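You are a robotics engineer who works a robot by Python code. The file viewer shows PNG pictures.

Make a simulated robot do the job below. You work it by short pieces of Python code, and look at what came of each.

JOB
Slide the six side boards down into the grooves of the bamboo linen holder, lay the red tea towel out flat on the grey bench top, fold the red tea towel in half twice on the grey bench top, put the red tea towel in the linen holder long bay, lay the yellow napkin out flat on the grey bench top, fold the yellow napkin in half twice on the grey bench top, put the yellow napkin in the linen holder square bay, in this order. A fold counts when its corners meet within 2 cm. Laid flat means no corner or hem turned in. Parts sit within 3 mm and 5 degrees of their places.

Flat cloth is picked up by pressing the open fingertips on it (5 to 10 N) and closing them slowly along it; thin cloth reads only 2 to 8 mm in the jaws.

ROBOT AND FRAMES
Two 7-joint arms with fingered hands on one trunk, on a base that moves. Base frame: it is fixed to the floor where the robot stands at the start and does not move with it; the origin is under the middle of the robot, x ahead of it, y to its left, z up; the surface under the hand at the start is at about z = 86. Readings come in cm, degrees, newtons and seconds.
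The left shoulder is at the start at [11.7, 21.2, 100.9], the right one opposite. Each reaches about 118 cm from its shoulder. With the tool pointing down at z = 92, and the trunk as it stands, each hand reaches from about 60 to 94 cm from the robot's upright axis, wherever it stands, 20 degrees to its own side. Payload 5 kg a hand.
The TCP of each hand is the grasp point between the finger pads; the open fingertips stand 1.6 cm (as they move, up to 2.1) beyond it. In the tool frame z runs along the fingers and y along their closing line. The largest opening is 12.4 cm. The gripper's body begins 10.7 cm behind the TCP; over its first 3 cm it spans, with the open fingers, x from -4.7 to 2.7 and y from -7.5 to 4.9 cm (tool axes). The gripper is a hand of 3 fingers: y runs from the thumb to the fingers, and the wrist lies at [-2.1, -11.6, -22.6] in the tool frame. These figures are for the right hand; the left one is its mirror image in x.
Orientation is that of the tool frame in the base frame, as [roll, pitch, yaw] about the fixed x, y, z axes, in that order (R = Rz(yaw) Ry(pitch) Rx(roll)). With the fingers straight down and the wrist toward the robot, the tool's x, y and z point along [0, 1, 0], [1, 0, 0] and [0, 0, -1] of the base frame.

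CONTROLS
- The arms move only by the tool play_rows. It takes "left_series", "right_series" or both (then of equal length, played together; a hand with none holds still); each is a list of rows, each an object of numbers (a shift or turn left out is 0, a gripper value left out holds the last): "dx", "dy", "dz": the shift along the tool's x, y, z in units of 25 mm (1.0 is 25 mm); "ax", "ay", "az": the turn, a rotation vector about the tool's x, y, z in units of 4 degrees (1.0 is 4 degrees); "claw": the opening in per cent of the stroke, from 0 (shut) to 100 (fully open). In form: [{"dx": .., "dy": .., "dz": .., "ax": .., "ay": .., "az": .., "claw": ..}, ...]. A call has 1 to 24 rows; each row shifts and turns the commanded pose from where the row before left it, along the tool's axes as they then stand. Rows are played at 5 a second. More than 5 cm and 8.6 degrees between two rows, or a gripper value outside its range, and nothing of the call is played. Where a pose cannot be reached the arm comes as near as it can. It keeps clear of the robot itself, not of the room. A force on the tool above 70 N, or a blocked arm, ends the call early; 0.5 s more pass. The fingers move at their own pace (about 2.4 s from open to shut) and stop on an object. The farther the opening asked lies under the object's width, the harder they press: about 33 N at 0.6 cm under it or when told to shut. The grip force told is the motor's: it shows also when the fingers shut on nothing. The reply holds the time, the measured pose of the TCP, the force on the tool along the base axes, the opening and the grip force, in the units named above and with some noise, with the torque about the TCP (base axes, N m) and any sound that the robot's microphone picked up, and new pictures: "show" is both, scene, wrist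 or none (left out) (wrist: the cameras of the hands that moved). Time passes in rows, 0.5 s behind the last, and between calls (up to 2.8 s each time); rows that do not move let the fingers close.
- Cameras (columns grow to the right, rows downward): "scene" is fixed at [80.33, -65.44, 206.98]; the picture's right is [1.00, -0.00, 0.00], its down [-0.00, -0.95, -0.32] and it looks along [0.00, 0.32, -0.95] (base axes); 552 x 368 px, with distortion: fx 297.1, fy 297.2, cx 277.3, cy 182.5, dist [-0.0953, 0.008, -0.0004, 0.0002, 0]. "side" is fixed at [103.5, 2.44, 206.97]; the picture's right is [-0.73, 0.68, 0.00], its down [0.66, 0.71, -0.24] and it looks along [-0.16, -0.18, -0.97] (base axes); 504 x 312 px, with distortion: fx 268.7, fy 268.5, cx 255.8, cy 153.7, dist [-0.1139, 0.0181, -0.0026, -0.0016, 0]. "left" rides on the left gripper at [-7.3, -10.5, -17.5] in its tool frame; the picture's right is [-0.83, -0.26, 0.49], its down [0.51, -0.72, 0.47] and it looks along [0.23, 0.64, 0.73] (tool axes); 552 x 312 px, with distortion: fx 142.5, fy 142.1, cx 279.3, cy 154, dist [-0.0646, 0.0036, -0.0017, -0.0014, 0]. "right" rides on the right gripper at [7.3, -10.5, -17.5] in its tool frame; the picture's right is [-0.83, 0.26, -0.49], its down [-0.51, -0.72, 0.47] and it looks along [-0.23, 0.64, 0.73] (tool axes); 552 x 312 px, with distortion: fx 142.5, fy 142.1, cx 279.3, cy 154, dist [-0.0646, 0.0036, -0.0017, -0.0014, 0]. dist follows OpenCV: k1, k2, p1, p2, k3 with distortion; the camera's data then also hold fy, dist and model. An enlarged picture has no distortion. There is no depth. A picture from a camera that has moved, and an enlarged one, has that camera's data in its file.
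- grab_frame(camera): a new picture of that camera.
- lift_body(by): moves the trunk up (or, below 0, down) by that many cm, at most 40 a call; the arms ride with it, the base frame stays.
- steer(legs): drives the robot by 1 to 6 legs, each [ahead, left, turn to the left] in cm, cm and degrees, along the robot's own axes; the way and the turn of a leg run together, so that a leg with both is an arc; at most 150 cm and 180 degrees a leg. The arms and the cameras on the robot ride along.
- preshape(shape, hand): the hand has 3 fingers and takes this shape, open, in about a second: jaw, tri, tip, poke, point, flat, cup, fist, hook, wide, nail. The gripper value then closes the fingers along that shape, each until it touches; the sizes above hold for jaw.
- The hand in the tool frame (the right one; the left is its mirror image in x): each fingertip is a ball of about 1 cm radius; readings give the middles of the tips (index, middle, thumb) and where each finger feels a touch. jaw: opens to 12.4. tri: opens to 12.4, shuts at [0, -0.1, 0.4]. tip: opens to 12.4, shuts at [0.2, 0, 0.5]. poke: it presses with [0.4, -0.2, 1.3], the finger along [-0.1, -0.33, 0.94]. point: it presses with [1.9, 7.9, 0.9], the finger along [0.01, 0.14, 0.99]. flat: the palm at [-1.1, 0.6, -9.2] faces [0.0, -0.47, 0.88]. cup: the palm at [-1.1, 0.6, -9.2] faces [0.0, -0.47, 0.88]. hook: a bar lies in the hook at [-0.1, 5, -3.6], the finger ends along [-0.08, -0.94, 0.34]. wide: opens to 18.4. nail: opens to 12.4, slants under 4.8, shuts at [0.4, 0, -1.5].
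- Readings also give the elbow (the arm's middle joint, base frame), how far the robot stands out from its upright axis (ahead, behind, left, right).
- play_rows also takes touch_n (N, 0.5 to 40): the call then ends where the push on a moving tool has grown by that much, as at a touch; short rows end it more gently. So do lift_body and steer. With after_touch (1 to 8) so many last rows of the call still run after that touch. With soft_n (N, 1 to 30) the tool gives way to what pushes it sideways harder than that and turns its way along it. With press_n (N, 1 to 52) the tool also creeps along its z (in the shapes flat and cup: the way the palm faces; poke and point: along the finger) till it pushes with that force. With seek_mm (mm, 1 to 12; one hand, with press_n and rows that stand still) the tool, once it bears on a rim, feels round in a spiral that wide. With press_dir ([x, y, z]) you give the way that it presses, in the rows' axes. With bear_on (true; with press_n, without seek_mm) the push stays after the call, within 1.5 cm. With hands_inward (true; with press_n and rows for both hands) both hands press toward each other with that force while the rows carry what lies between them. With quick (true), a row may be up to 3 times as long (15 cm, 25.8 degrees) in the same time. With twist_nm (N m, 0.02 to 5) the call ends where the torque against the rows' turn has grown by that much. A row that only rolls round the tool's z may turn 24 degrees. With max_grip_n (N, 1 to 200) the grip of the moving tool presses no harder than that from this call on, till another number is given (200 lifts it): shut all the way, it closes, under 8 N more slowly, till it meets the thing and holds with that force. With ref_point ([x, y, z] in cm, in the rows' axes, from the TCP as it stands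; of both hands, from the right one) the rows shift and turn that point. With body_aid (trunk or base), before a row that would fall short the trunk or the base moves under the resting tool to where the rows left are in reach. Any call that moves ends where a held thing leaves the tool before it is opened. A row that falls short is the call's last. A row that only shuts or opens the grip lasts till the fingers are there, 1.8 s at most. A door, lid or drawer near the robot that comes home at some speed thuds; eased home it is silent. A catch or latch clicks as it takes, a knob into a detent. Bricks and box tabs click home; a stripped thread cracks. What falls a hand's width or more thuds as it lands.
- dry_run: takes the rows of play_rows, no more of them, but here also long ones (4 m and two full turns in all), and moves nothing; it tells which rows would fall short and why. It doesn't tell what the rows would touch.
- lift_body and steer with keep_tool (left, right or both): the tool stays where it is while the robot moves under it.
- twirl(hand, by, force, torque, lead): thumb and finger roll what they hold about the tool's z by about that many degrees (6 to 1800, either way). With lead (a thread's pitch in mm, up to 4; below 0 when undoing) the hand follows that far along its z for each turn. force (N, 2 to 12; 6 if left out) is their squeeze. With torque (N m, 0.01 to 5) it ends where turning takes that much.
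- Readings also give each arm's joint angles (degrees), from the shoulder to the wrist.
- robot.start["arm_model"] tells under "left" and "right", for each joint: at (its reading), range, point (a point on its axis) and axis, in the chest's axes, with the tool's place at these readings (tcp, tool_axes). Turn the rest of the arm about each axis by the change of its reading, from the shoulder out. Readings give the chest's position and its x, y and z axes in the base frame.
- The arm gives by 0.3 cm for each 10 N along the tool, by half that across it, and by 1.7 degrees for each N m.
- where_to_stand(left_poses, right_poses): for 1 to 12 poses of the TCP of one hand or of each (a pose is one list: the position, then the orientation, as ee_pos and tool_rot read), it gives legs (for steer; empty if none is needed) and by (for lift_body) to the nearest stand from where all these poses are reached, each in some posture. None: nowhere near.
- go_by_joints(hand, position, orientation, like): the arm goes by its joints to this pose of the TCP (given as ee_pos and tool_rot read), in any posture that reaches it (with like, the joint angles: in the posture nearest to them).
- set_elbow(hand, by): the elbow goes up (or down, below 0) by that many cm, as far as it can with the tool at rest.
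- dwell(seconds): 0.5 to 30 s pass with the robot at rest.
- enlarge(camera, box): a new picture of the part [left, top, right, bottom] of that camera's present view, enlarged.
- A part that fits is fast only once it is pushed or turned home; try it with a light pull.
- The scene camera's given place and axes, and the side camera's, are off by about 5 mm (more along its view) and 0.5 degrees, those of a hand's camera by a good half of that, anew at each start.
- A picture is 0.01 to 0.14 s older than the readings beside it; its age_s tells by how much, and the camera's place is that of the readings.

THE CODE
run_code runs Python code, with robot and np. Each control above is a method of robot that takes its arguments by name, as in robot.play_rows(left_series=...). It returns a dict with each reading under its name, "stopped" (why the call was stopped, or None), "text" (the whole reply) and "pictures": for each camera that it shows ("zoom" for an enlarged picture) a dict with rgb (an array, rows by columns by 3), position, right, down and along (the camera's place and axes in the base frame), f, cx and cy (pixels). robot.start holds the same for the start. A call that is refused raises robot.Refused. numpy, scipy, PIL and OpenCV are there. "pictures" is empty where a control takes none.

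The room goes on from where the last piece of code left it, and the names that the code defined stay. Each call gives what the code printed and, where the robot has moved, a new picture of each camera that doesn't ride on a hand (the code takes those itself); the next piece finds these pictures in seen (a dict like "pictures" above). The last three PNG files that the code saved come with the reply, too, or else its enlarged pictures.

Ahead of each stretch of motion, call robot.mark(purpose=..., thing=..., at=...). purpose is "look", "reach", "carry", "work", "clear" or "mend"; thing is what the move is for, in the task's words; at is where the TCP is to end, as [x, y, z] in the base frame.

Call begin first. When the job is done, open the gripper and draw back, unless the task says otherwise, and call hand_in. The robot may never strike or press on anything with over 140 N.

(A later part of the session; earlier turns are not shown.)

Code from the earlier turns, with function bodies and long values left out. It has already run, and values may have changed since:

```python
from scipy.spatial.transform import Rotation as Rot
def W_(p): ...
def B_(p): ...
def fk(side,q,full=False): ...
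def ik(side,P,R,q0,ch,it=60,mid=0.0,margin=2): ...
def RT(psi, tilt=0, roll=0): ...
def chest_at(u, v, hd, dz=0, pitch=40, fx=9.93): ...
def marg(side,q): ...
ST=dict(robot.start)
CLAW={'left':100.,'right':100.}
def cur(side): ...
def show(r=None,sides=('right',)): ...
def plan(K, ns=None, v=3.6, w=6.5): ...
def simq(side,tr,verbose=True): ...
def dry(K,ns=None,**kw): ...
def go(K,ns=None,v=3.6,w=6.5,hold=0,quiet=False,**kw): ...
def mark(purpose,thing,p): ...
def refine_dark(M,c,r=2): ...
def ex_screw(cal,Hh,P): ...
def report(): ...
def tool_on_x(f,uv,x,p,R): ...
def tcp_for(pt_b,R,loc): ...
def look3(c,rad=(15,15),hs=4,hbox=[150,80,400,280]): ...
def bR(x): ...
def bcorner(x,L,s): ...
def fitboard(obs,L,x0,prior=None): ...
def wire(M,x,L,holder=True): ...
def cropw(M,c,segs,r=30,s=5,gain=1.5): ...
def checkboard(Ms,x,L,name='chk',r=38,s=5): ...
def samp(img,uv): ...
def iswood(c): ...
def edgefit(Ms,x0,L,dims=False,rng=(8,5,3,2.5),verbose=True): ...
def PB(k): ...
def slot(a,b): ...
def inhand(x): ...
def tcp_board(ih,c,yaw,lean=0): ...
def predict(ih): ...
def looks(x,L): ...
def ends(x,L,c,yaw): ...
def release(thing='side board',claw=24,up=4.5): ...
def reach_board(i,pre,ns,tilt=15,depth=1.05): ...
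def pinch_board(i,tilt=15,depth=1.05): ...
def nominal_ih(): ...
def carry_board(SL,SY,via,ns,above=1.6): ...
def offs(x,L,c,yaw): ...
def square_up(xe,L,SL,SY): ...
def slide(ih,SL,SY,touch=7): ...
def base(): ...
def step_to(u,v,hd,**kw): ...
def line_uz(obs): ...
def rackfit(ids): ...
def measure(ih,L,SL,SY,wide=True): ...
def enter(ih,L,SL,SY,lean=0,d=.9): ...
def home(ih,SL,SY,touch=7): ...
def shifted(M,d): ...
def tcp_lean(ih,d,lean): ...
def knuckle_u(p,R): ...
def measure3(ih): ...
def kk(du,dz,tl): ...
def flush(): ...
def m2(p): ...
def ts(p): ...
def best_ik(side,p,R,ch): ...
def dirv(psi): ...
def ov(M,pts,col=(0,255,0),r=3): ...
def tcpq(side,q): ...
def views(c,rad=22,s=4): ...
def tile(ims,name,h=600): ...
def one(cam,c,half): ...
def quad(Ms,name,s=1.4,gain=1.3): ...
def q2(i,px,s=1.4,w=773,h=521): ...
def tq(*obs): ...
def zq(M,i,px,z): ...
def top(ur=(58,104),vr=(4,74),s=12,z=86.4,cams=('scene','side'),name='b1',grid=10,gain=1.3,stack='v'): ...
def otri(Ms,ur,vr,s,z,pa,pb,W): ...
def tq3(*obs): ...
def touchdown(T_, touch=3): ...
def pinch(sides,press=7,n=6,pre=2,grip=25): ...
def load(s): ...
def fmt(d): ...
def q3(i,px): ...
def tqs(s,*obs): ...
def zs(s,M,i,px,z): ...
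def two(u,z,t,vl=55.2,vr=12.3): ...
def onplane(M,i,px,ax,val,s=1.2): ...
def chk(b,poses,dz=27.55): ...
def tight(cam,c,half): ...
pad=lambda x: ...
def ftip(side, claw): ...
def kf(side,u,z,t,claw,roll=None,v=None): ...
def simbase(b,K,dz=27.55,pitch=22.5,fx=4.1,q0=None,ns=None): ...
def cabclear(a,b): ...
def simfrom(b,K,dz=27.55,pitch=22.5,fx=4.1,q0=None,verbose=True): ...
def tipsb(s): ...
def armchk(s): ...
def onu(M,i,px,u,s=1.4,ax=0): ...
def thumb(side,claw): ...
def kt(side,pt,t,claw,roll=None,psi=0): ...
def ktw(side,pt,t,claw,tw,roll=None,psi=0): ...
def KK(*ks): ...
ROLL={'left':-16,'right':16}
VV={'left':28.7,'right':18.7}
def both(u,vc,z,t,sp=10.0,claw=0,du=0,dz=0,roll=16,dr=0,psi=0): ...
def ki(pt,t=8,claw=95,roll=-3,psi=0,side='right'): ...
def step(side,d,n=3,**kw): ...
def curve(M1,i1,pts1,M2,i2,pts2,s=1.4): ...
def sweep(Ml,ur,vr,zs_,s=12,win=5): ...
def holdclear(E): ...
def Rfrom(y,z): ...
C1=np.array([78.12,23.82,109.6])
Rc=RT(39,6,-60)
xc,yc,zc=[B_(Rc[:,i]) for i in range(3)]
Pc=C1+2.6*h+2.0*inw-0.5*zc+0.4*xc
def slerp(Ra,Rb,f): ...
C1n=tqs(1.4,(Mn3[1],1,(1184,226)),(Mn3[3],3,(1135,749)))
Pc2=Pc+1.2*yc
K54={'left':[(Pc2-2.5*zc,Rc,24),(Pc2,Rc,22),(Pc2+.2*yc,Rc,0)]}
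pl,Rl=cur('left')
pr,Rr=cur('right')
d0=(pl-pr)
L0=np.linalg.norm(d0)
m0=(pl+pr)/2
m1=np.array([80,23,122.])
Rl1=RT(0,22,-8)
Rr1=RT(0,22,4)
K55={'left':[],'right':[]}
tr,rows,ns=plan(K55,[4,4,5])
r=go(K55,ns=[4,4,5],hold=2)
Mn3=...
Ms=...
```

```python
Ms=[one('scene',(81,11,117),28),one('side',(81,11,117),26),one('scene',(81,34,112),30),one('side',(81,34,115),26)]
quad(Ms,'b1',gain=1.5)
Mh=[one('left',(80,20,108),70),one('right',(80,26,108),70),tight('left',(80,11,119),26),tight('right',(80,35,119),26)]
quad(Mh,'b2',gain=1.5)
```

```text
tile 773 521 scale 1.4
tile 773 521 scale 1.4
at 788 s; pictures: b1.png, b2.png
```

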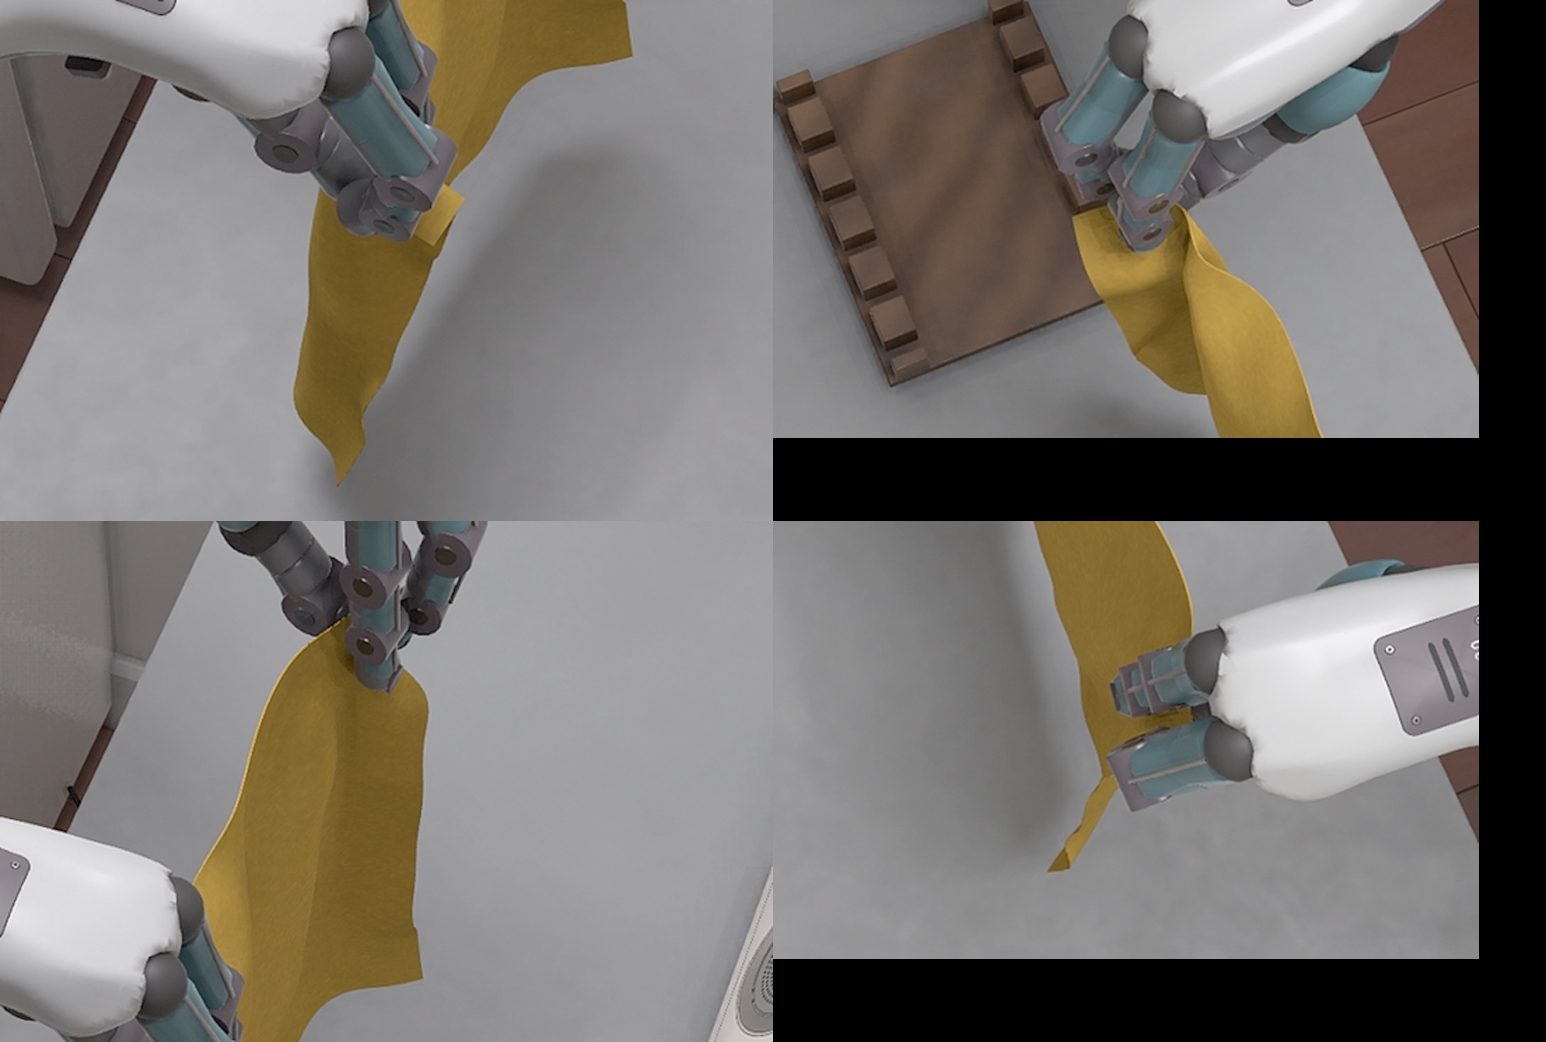

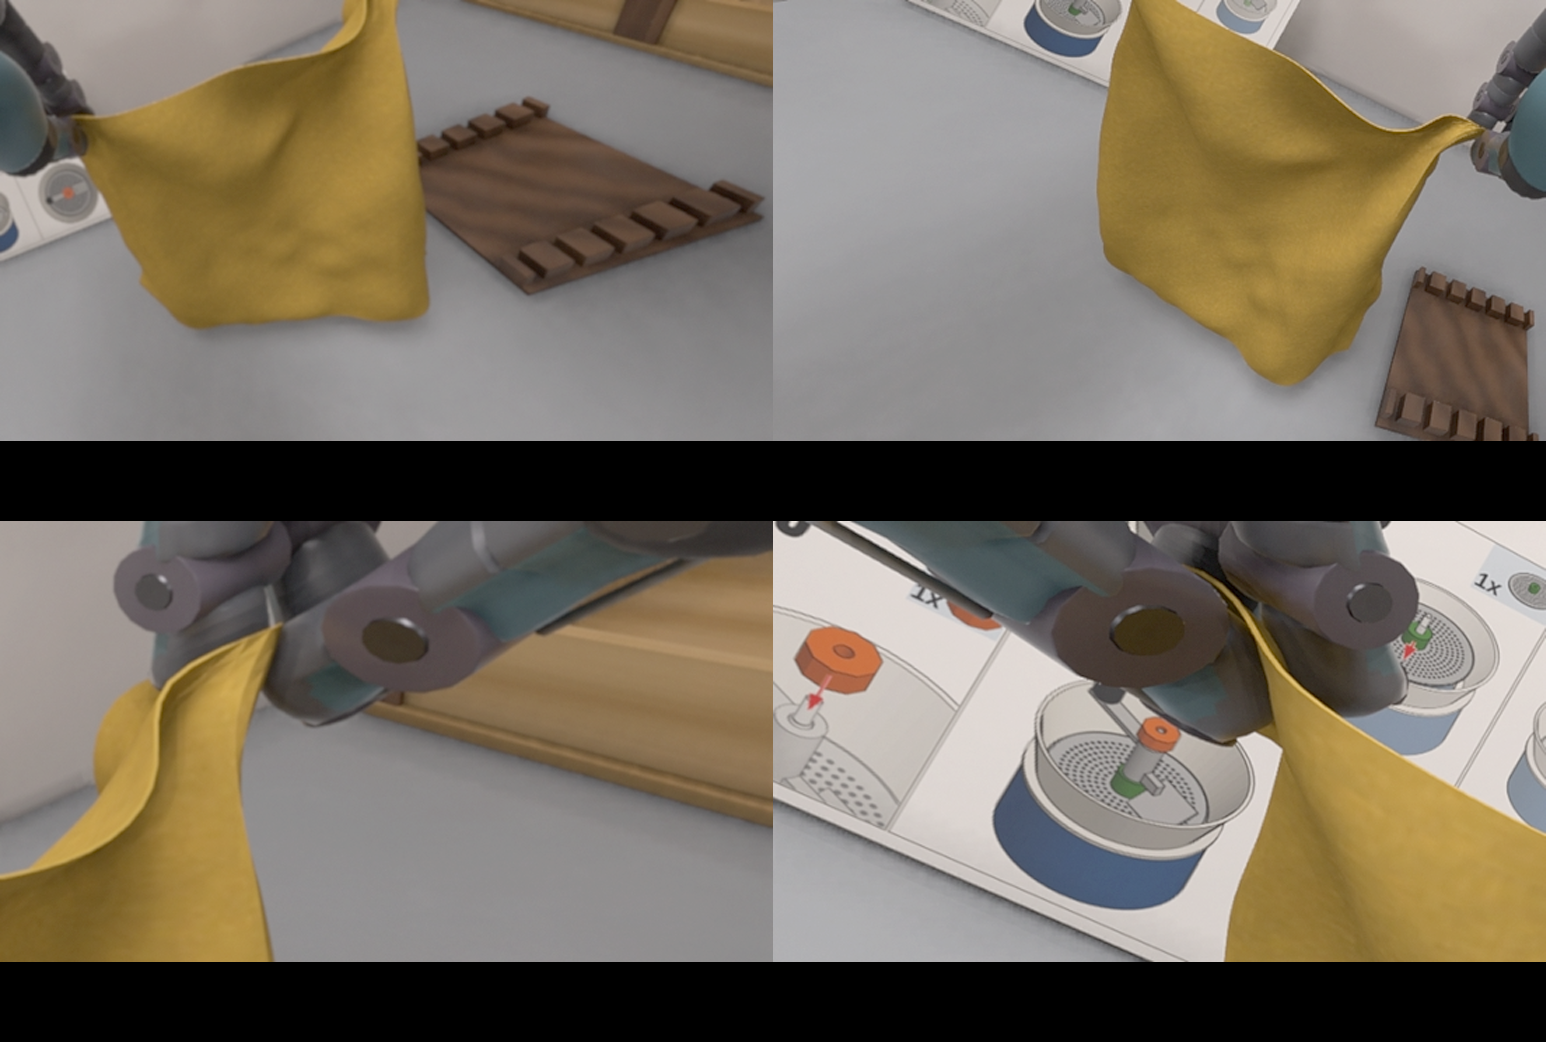

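```python
print(ST['chest position'] if 'chest position' in ST else [k for k in ST if 'chest' in k])
print({k:ST[k] for k in ST if 'chest' in k or 'trunk' in k})
def lay(u,z,t,rl=-4,rr=4,vl=34.2,vr=11.2,claw=0,pl=0,pr=0):
    return {'left':(np.array([u,vl,z],float),RT(pl,t,rl),claw),'right':(np.array([u,vr,z],float),RT(pr,t,rr),claw)}
K=KK(lay(96,119,25),lay(93,114,28),lay(84,106,35),lay(73,96,45),lay(64,89,52))
for b in [(12.15,-8.66,1.8),(4,-4,8),(0,-2,12),(0,-6,16),(-0.5,-9,20),(2,0,5),(0,3,0)]:
    simfrom(b,K)
```

```text
[11.83, -13.57, 129.5]
{'trunk travel left (down, up)': [-47.9, 8.5], 'chest position': [11.83, -13.57, 129.5], 'chest axes': [[0.8717, -0.3037, -0.3846], [0.329, 0.9443, 0.0], [0.3632, -0.1266, 0.9231]]}
(12.15, -8.66, 1.8) left start [ 80.  34. 122.] err 0.00 marg 17 cab 12 [-15.  33.  18. 126.   6.  -2.  34.] [-5. 39. 96.]
(12.15, -8.66, 1.8) right start [ 81.  12. 122.] err 0.00 marg 15 cab 44 [ 40.  12. -77. 116. -66. -82.  75.] [ 34. -35.  84.]
(4, -4, 8) left start [ 67.  46. 122.] err 0.00 marg 23 cab 6 [  6.  35.  -2. 121.  -7. -12.  42.] [-4. 44. 90.]
(4, -4, 8) right start [ 70.  24. 122.] err 0.00 marg 19 cab 44 [ 45.  22. -71. 117. -58. -82.  80.] [ 34. -36.  87.]
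(0, -2, 12) left start [ 60.  52. 122.] err 0.00 marg 27 cab 5 [ 17.  34. -12. 116.  -7. -15.  41.] [-4. 45. 89.]
(0, -2, 12) right start [ 64.  30. 122.] err 0.00 marg 20 cab 44 [ 47.  28. -68. 117. -54. -82.  83.] [ 34. -36.  90.]
(0, -6, 16) left start [ 56.  52. 122.] err 0.00 marg 28 cab 7 [ 22.  35. -15. 112.   4. -12.  32.] [-5. 43. 89.]
(0, -6, 16) right start [ 61.  31. 122.] err 0.00 marg 19 cab 44 [ 47.  26. -67. 116. -55. -85.  82.] [ 35. -36.  89.]
(-0.5, -9, 20) left start [ 51.  53. 122.] err 0.00 marg 28 cab 9 [ 28.  36. -20. 108.  14. -10.  25.] [-5. 41. 90.]
(-0.5, -9, 20) right start [ 58.  32. 122.] err 0.00 marg 19 cab 44 [ 47.  25. -65. 114. -55. -86.  82.] [ 37. -36.  89.]
(2, 0, 5) left start [ 68.  46. 122.] err 0.00 marg 22 cab 4 [  6.  33.  -3. 122. -16. -15.  49.] [-4. 47. 89.]
(2, 0, 5) right start [ 69.  24. 122.] err 0.00 marg 20 cab 44 [ 48.  25. -72. 118. -55. -79.  82.] [ 31. -36.  89.]
(0, 3, 0) left start [ 70.  43. 122.] err 0.00 marg 21 cab 3 [  4.  32.  -1. 123. -24. -18.  55.] [-3. 50. 89.]
(0, 3, 0) right start [ 69.  21. 122.] err 0.00 marg 21 cab 44 [ 51.  25. -74. 116. -52. -75.  83.] [ 28. -35.  90.]
at 788 s; pictures: none, as the robot has not moved
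```

```python
print('LL',tqs(1.4,(Ms[2],2,(422,977)),(Ms[3],3,(1048,870))))
print('UR',tqs(1.4,(Ms[0],0,(464,201)),(Ms[1],1,(1074,216))),tqs(1.4,(Ms[0],0,(432,246)),(Ms[1],1,(1074,216))))
for z in (92,94,96): print('LR',z,zs(1.4,Ms[0],0,(338,486),z),zs(1.4,Ms[0],0,(296,410),z))
print('low pt', tqs(1.4,(Mh[0],0,(420,320)),(Mh[1],1,(1287,385)),(Ms[0],0,(296,410))))
print('low left', tqs(1.4,(Mh[0],0,(195,328)),(Mh[1],1,(1110,262)),(Ms[2],2,(320,1000))))
tr,rows,ns=plan(K); print(ns)
for s in K: 
    o=simq(s,tr[s]); print(o[::3,2:].round(0))
```

```text
LL (array([83.57, 37.07, 92.81]), array([0., 0.]))
UR (array([ 83.84,  11.5 , 122.53]), array([0.29, 0.29])) (array([ 83.23,  10.66, 120.05]), array([0.05, 0.05]))
LR 92 [78.59 11.37 92.  ] [75.37 14.21 92.  ]
LR 94 [78.94 10.62 94.  ] [75.78 13.4  94.  ]
LR 96 [79.3   9.87 96.  ] [76.19 12.6  96.  ]
low pt (array([75.24, 14.93, 90.6 ]), array([0.07, 0.27, 0.22]))
low left (array([78.97, 33.76, 92.66]), array([0.06, 0.12, 0.17]))
[5 3 4 5 4]
left sim: max err 0.00 min margin 17 elbow zmin 95 end q [-15.  33.  18. 126.   7.  -3.  32.] elbow [-4.99 39.29 95.31]
[[ 31.  54. 109.]
 [ 38.  52. 110.]
 [ 40.  50. 109.]
 [ 33.  53. 107.]
 [ 22.  54. 105.]
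 [ 13.  51. 100.]
 [  3.  45.  96.]
 [ -5.  39.  95.]]
right sim: max err 0.00 min margin 13 elbow zmin 87 end q [ 51.  13. -87. 116. -60. -92.  80.] elbow [ 41.57 -36.27  87.21]
[[ 66. -36. 133.]
 [ 66. -36. 133.]
 [ 66. -36. 130.]
 [ 66. -37. 125.]
 [ 65. -37. 119.]
 [ 62. -36. 110.]
 [ 54. -36.  97.]
 [ 42. -36.  87.]]
at 788 s; pictures: none, as the robot has not moved
```

```python
def simfrom2(b,K,dz=27.4,pitch=22.6,fx=4.1,q0=None):
    ch=chest_at(*b,dz,pitch,fx); txt=str(b)
    for s in K:
        q=np.array(ST[s+'_joint angles'] if q0 is None else q0[s],float); out=[]
        keys=[(*cur(s),0)]+list(K[s])
        for i in range(3): q,e=ik(s,W_(keys[0][0]),keys[0][1],q,ch,mid=.05,it=30)
        for a,c in zip(keys[:-1],keys[1:]):
            rv=Rot.from_matrix(a[1].T@c[1]).as_rotvec()
            for t in np.linspace(0,1,6)[1:]:
                p=np.add(np.multiply(a[0],1-t),np.multiply(c[0],t)); R=a[1]@Rot.from_rotvec(rv*t).as_matrix()
                q,e=ik(s,W_(p),R,q,ch,mid=.05,it=20); pts=fk(s,q,True)[2]; E,Wr=[B_(ch[1]@pts[i]+ch[0]) for i in (3,5)]
                out.append((e,marg(s,q).min(),cabclear(E,Wr),holdclear(E)))
        out=np.array(out)
        txt+='\n   %s err %.2f marg %.0f cab %.0f hold %.0f q %s E %s'%(s,out[:,0].max(),out[:,1].min(),out[:,2].min(),out[:,3].min(),q.round(0),E.round(0))
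    print(txt)
def clampk(vl=35,vr=9,rl=-16,rr=16,du=0):
    return {s:[kt(s,(57.3+du,v,79),69,62,r),kt(s,(59.1+du,v,81.8),77,36,r),kt(s,(59.1+du,v,86.2),72,0,r)] for s,v,r in (('left',vl,rl),('right',vr,rr))}
for rl in (-16,0):
  print('rl',rl)
  C=clampk(rl=rl); K2={s:K[s]+C[s] for s in K}
  for b in [(12.15,-8.66,1.8),(6,-9,2),(0,-9,2),(6,-9,12),(3,-10,20),(-0.5,-9,20),(0,-14,25)]:
    simfrom2(b,K2)
```

```text
rl -16
(12.15, -8.66, 1.8)
   left err 0.00 marg 17 cab 8 hold 31 q [-17.  30.  18. 111.   4.  37.  38.] E [-7. 37. 95.]
   right err 0.00 marg 13 cab 44 hold 7 q [ 31.  20. -76. 112. -97. -66. 100.] E [ 27. -43.  83.]
(6, -9, 2)
   left err 0.00 marg 23 cab 8 hold 33 q [ -9.  33.  14. 107.   5.  34.  37.] E [-7. 38. 93.]
   right err 0.00 marg 20 cab 44 hold 12 q [ 36.  20. -74. 108. -92. -64. 102.] E [ 25. -42.  84.]
(0, -9, 2)
   left err 0.00 marg 28 cab 7 hold 35 q [ -1.  35.   9. 103.   7.  31.  35.] E [-8. 40. 92.]
   right err 0.00 marg 27 cab 44 hold 17 q [ 41.  19. -73. 104. -88. -63. 104.] E [ 23. -42.  85.]
(6, -9, 12)
   left err 0.00 marg 26 cab 7 hold 34 q [  3.  38.  -1. 105.   6.  32.  36.] E [-8. 40. 92.]
   right err 0.00 marg 15 cab 44 hold 9 q [ 31.  24. -67. 112. -93. -68. 101.] E [ 27. -43.  84.]
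(3, -10, 20)
   left err 0.00 marg 33 cab 6 hold 37 q [ 20.  42. -20.  99.  15.  31.  30.] E [-8. 42. 92.]
   right err 0.00 marg 15 cab 44 hold 10 q [ 29.  27. -60. 112. -92. -69. 101.] E [ 28. -43.  85.]
(-0.5, -9, 20)
   left err 0.00 marg 36 cab 5 hold 39 q [ 25.  40. -23.  97.  15.  29.  29.] E [-8. 43. 91.]
   right err 0.00 marg 20 cab 44 hold 13 q [ 32.  29. -59. 111. -89. -69. 103.] E [ 27. -43.  86.]
(0, -14, 25)
   left err 0.00 marg 36 cab 7 hold 40 q [ 38.  47. -41.  90.  30.  36.  23.] E [-7. 43. 96.]
   right err 0.00 marg 16 cab 44 hold 11 q [ 30.  25. -56. 109. -90. -70. 101.] E [ 29. -43.  85.]
rl 0
(12.15, -8.66, 1.8)
   left err 0.00 marg 17 cab 12 hold 31 q [-16.  17.  20. 117.   1.  27.  25.] E [-8. 27. 91.]
   right err 0.00 marg 13 cab 44 hold 7 q [ 31.  20. -76. 112. -97. -66. 100.] E [ 27. -43.  83.]
(6, -9, 2)
   left err 0.00 marg 23 cab 10 hold 33 q [ -8.  19.  18. 114.   1.  23.  26.] E [-9. 28. 88.]
   right err 0.00 marg 20 cab 44 hold 12 q [ 36.  20. -74. 108. -92. -64. 102.] E [ 25. -42.  84.]
(0, -9, 2)
   left err 0.00 marg 28 cab 9 hold 35 q [ -0.  20.  15. 109.   1.  20.  24.] E [-9. 29. 86.]
   right err 0.00 marg 27 cab 44 hold 17 q [ 41.  19. -73. 104. -88. -63. 104.] E [ 23. -42.  85.]
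(6, -9, 12)
   left err 0.00 marg 26 cab 9 hold 34 q [  1.  23.   6. 111.  -1.  21.  26.] E [-9. 29. 87.]
   right err 0.00 marg 15 cab 44 hold 9 q [ 31.  24. -67. 112. -93. -68. 101.] E [ 27. -43.  84.]
(3, -10, 20)
   left err 0.00 marg 33 cab 10 hold 37 q [ 13.  27.  -8. 106.   7.  19.  19.] E [-10.  31.  86.]
   right err 0.00 marg 15 cab 44 hold 10 q [ 29.  27. -60. 112. -92. -69. 101.] E [ 28. -43.  85.]
(-0.5, -9, 20)
   left err 0.00 marg 36 cab 9 hold 39 q [ 17.  25. -10. 103.   7.  18.  18.] E [-10.  31.  85.]
   right err 0.00 marg 20 cab 44 hold 13 q [ 32.  29. -59. 111. -89. -69. 103.] E [ 27. -43.  86.]
(0, -14, 25)
   left err 0.00 marg 36 cab 12 hold 40 q [ 25.  34. -21.  98.  24.  22.   8.] E [-10.  33.  88.]
   right err 0.00 marg 16 cab 44 hold 11 q [ 30.  25. -56. 109. -90. -70. 101.] E [ 29. -43.  85.]
at 788 s; pictures: none, as the robot has not moved
```

```python
print({k:ST[k] for k in ST if 'stands' in k})
mark('carry','yellow napkin',(80,23,122))
r=step_to(1.0,-9.0,1.8,keep_tool='both')
show(r,('left','right')); armchk('left'); armchk('right')
```

```text
{'stands out': [73.7, 26.0, 70.8, 36.1]}
leg [-11.2   0.   -0. ] base [11.22 -8.56  1.8 ]
STOPPED: stopped in leg 1: the force on the tool passed its limit at 90 N (the readings are from after the stop); the commanded pose is now the measured one
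  | stops so far: 1, the hardest at 90 N
  | stopped in leg 1: the force on the tool passed its limit at 90 N (the readings are from after the stop); the commanded pose is now the measured one
left t 790.4 p [ 80.16  34.12 121.81] psi/tilt/roll [ 0.36 21.8  -8.19] F [ 0.75  0.29 -0.4 ] T [-0.04 -0.03 -0.01] w 0.0 gf 14.9
   tips [[-0.94, 0.66, 0.65], [1.65, 0.4, 0.36], [0.12, -0.64, 0.39]] q [53.6, 56.5, 1.0, 119.5, 56.3, -77.8, 26.8] elbow [ 32.    53.38 108.17]
right t 790.4 p [ 80.28  11.9  122.03] psi/tilt/roll [ 0.11 21.94  4.53] F [ 0.48 -0.14  0.6 ] T [-0.02 -0.02 -0.03] w 0.0 gf 14.9
   tips [[0.84, 0.77, 0.5], [-1.53, 0.37, 0.29], [-0.14, -0.8, 0.18]] q [115.6, 13.4, -80.8, 111.0, 36.4, -99.2, 90.8] elbow [ 65.22 -35.7  131.99]
left elbow [ 31.8  53.2 108. ] wrist [ 61.2  39.1 138. ] cab 21.5
right elbow [ 65.6 -35.6 131.8] wrist [ 61.3   8.  138.5] cab 72.8
at 790 s; hardest force stop 90 N; pictures: scene, side
```

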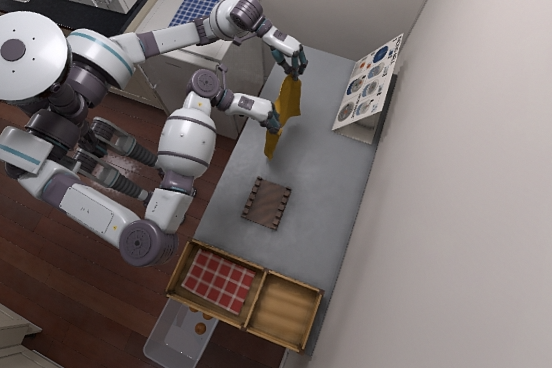

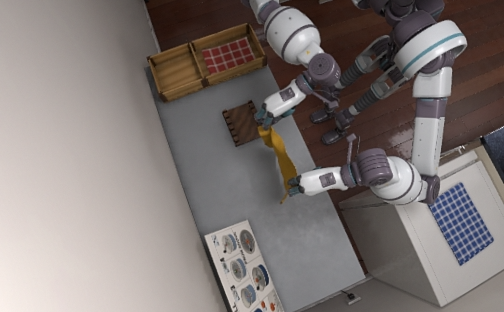

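```python
print(r['text'])
Ms=[one('scene',(50,-10,125),110),one('side',(50,10,125),100),one('scene',(66,8,132),50),one('side',(60,25,132),60)]
quad(Ms,'b1')
Mh=[robot.grab_frame(camera='left')['pictures']['left'],robot.grab_frame(camera='right')['pictures']['right']]
quad(Mh,'b2')
```

```text
time_s: 790.4
left_ee_pos: [87.07, 2.82, 121.81]
left_tool_rot: [158.0, 7.6, 66.1]
left_force: [0.8, 0.0, -0.4]
left_torque: [-0.05, -0.01, -0.01]
left_grip_width: 0.0
left_finger_force: 14.9
left_shape: jaw
left_fingertips: [[-0.94, 0.66, 0.65], [1.65, 0.4, 0.36], [0.12, -0.64, 0.39]]
left_joint angles: [53.6, 56.5, 1.0, 119.5, 56.3, -77.8, 26.8]
left_elbow: [49.14, 38.19, 108.17]
right_ee_pos: [79.15, -17.94, 122.03]
right_tool_rot: [158.0, -4.2, 70.6]
right_force: [0.4, -0.3, 0.6]
right_torque: [-0.02, -0.01, -0.03]
right_grip_width: 0.0
right_finger_force: 14.9
right_shape: jaw
right_fingertips: [[0.84, 0.77, 0.5], [-1.53, 0.37, 0.29], [-0.14, -0.8, 0.18]]
right_joint angles: [115.6, 13.4, -80.8, 111.0, 36.4, -99.2, 90.8]
right_elbow: [47.9, -56.87, 131.99]
trunk travel left (down, up): [-47.8, 8.6]
robot x, y, heading: [7.36, -12.04, -19.4]
stands out: [74.4, 26.0, 70.6, 36.0]
chest position: [11.36, -13.53, 129.53]
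chest axes: [[0.8717, -0.3037, -0.3846], [0.329, 0.9443, 0.0], [0.3632, -0.1265, 0.9231]]
stops so far: 1, the hardest at 90 N
stopped in leg 1: the force on the tool passed its limit at 90 N (the readings are from after the stop); the commanded pose is now the measured one
tile 773 521 scale 1.4
tile 773 521 scale 1.4
at 793 s; pictures: b1.png, b2.png
```

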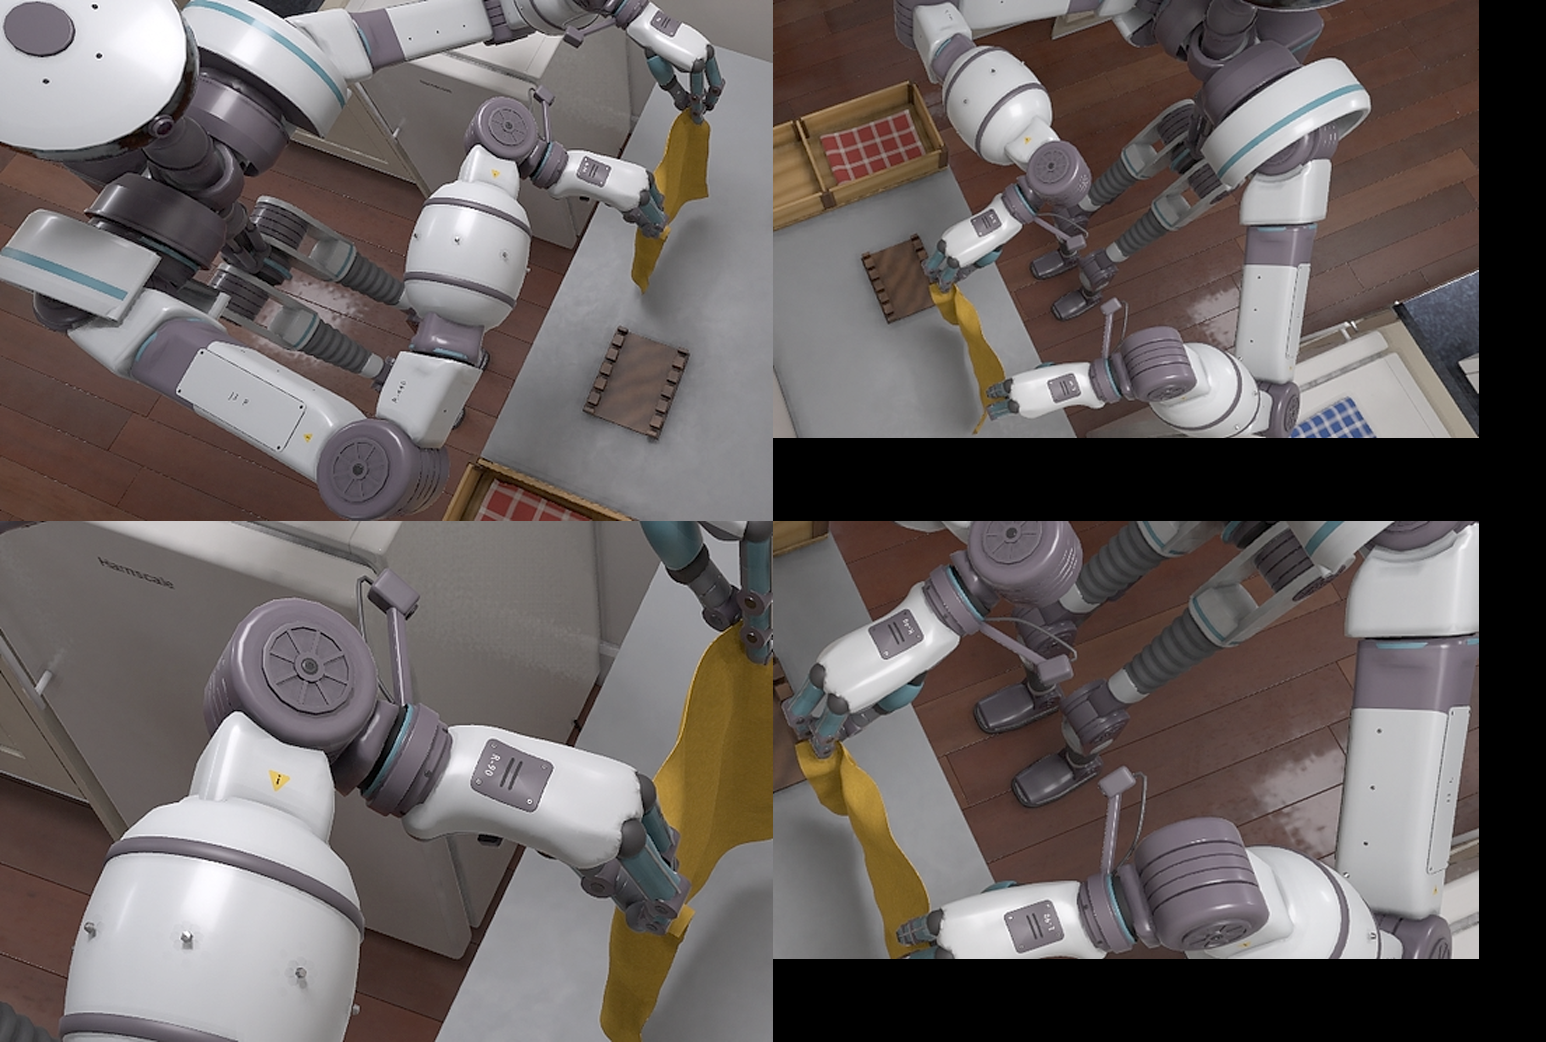

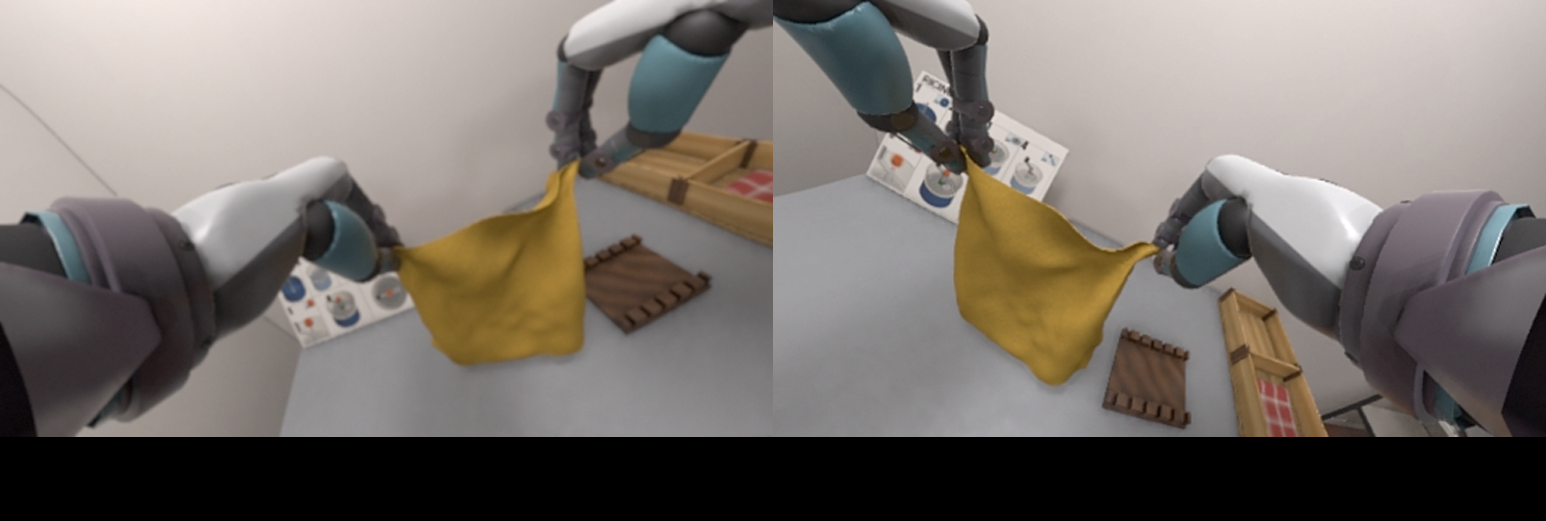

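```python
def lay(u,z,t,rl=-4,rr=4,vl=33.7,vr=10.9,claw=0,pl=0,pr=0,du=0,dz=0):
    return {'left':(np.array([u,vl,z],float),RT(pl,t,rl),claw),'right':(np.array([u+du,vr,z+dz],float),RT(pr,t,rr),claw)}
K=KK(lay(99,121,27,rl=-6,du=1,dz=.8),lay(102,118.3,28,du=1.5,dz=1.3))
dry(K,ns=[8,4])
mark('carry','yellow napkin',(102,22,118.5))
r=go(K,ns=[8,4],hold=2)
Ms=[one('scene',(98,22,103),60),one('side',(98,22,103),60),one('left',(98,20,100),80),one('right',(98,24,100),80)]
quad(Ms,'b1')
```

```text
ns [8 4]
left sim: max err 0.00 min margin 25 elbow zmin 109 end q [ 75.  47. -25.  92.  44. -59.  20.] elbow [ 44.25  47.35 110.41]
right sim: max err 0.00 min margin 17 elbow zmin 129 end q [112.  11. -83.  81.  27. -74.  78.] elbow [ 65.89 -33.42 128.7 ]
every row is in reach
left fingertips at the last pose, as now bent (base frame): [[107.6, -6.8, 118.3], [108.2, -4.2, 118.1], [106.7, -5.3, 117.7]]
right fingertips at the last pose, as now bent (base frame): [[101.6, -26.6, 119.6], [100.5, -28.7, 119.5], [99.9, -27.1, 119.1]]
  | left joints allow a turn about the tool's z of: [180.0, -90.0]
  | right joints allow a turn about the tool's z of: [100.0, -140.0]
  | stops so far: 1, the hardest at 90 N
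left t 797.0 p [101.89  33.64 118.31] psi/tilt/roll [ 0.17 27.94 -4.19] F [ 0.12 -0.6  -0.7 ] T [ 0.02  0.02 -0.02] w 0.0 gf 15.2
   tips [[-0.94, 0.66, 0.65], [1.65, 0.4, 0.36], [0.12, -0.64, 0.39]] q [71.8, 41.1, -17.2, 91.8, 40.6, -63.6, 15.1] elbow [ 45.8   44.43 107.54]
right t 797.0 p [103.34  11.08 119.76] psi/tilt/roll [ 0.07 28.03  4.31] F [-0.09 -0.04 -0.5 ] T [ 0.02 -0.02 -0.02] w 0.0 gf 15.3
   tips [[0.84, 0.77, 0.5], [-1.53, 0.37, 0.29], [-0.14, -0.8, 0.18]] q [113.0, 10.9, -84.1, 80.8, 27.8, -72.9, 78.9] elbow [ 65.91 -33.23 129.35]
tile 773 521 scale 1.4
at 797 s; pictures: scene, side, b1.png
```

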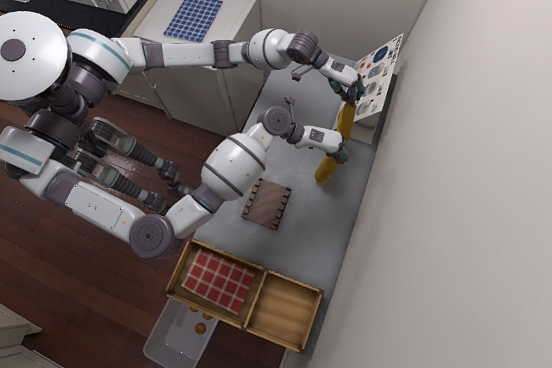

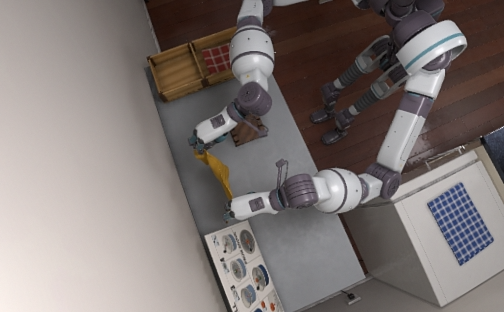

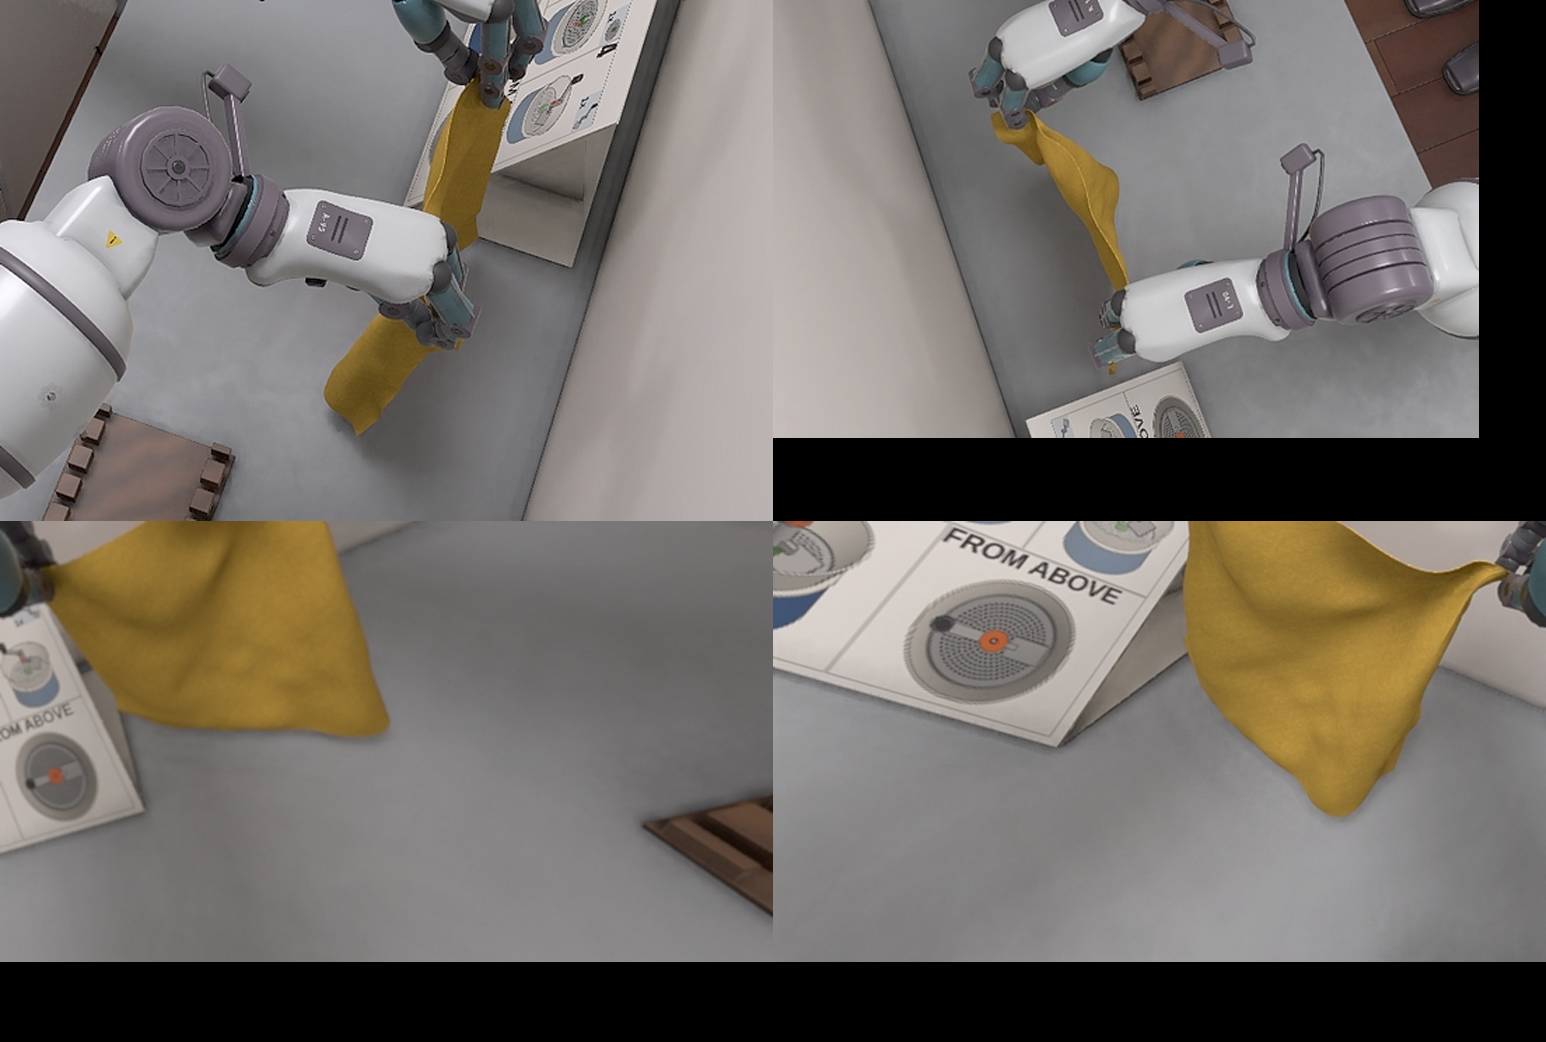

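```python
print('low pt', tqs(1.4,(Ms[2],2,(385,728)),(Ms[3],3,(1338,815)),(Ms[0],0,(327,402))))
print('LL',tqs(1.4,(Ms[0],0,(476,240)),(Ms[1],1,(1112,372))))
M2=[one('scene',(100,12,92),24),one('side',(100,18,98),30),one('left',(99,14,90),30),one('right',(99,14,90),30)]
quad(M2,'b1',gain=1.5)
```

```text
low pt (array([98.63, 13.19, 89.2 ]), array([0.17, 0.53, 0.38]))
LL (array([107.11,  36.1 ,  88.57]), array([0.11, 0.11]))
tile 773 521 scale 1.4
at 800 s; pictures: b1.png
```

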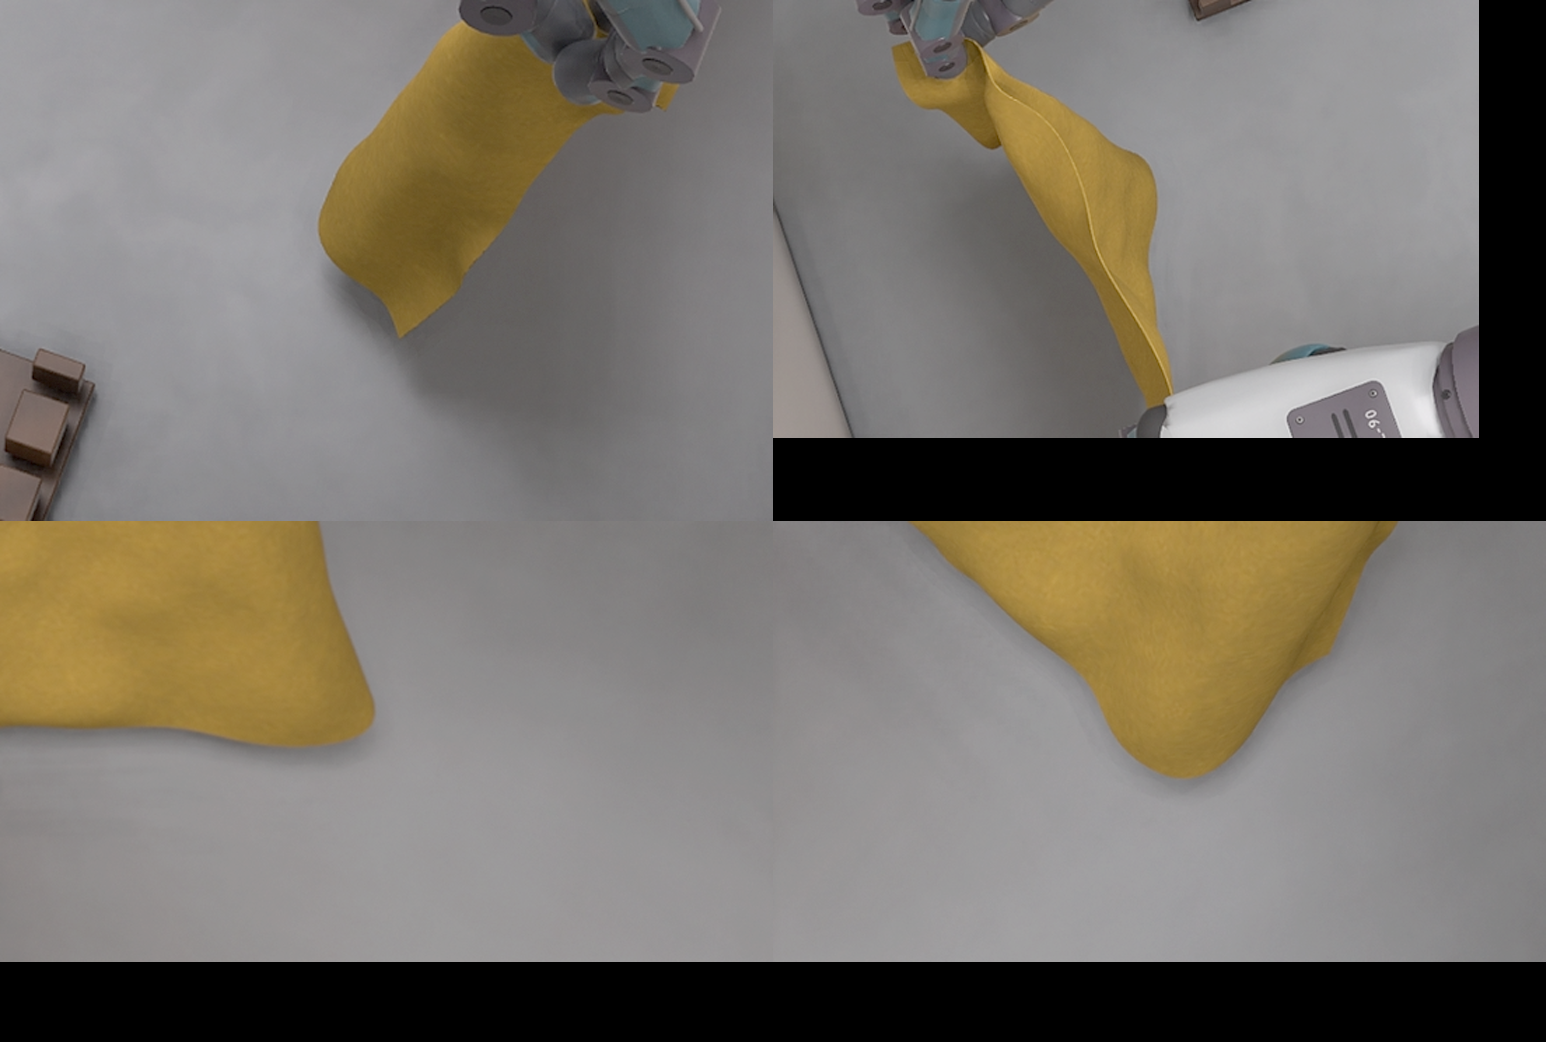

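```python
mark('work','yellow napkin',(94,22,114.5))
K=KK(lay(99,115.9,30,du=1.2,dz=.9),lay(94,114.2,33,du=.5,dz=.9))
r=go(K,ns=[3,4],hold=1)
Ms=[one('scene',(98,22,98),45),one('side',(98,22,98),45),one('left',(98,20,95),70),one('right',(98,24,95),70)]
quad(Ms,'b1')
```

```text
| left joints allow a turn about the tool's z of: [200.0, -90.0]
  | right joints allow a turn about the tool's z of: [100.0, -70.0]
  | stops so far: 1, the hardest at 90 N
left t 802.6 p [ 93.92  33.87 114.26] psi/tilt/roll [-0.19 32.95 -3.69] F [ 0.26  0.42 -0.9 ] T [ 0.01 -0.01 -0.03] w 0.0 gf 14.8
   tips [[-0.94, 0.66, 0.65], [1.46, 0.39, 0.36], [0.12, -0.64, 0.39]] q [55.4, 46.6, -9.9, 106.4, 38.6, -57.7, 20.3] elbow [ 35.9   47.96 102.8 ]
right t 802.6 p [ 94.79  10.9  115.14] psi/tilt/roll [-0.38 33.04  3.82] F [-0.32 -0.02  0.5 ] T [ 0.02  0.02 -0.03] w 0.0 gf 15.1
   tips [[0.84, 0.77, 0.5], [-1.53, 0.37, 0.29], [-0.14, -0.8, 0.18]] q [109.5, 14.4, -88.1, 97.4, 17.6, -83.1, 89.3] elbow [ 65.44 -36.13 126.59]
tile 773 521 scale 1.4
at 803 s; pictures: scene, side, b1.png
```

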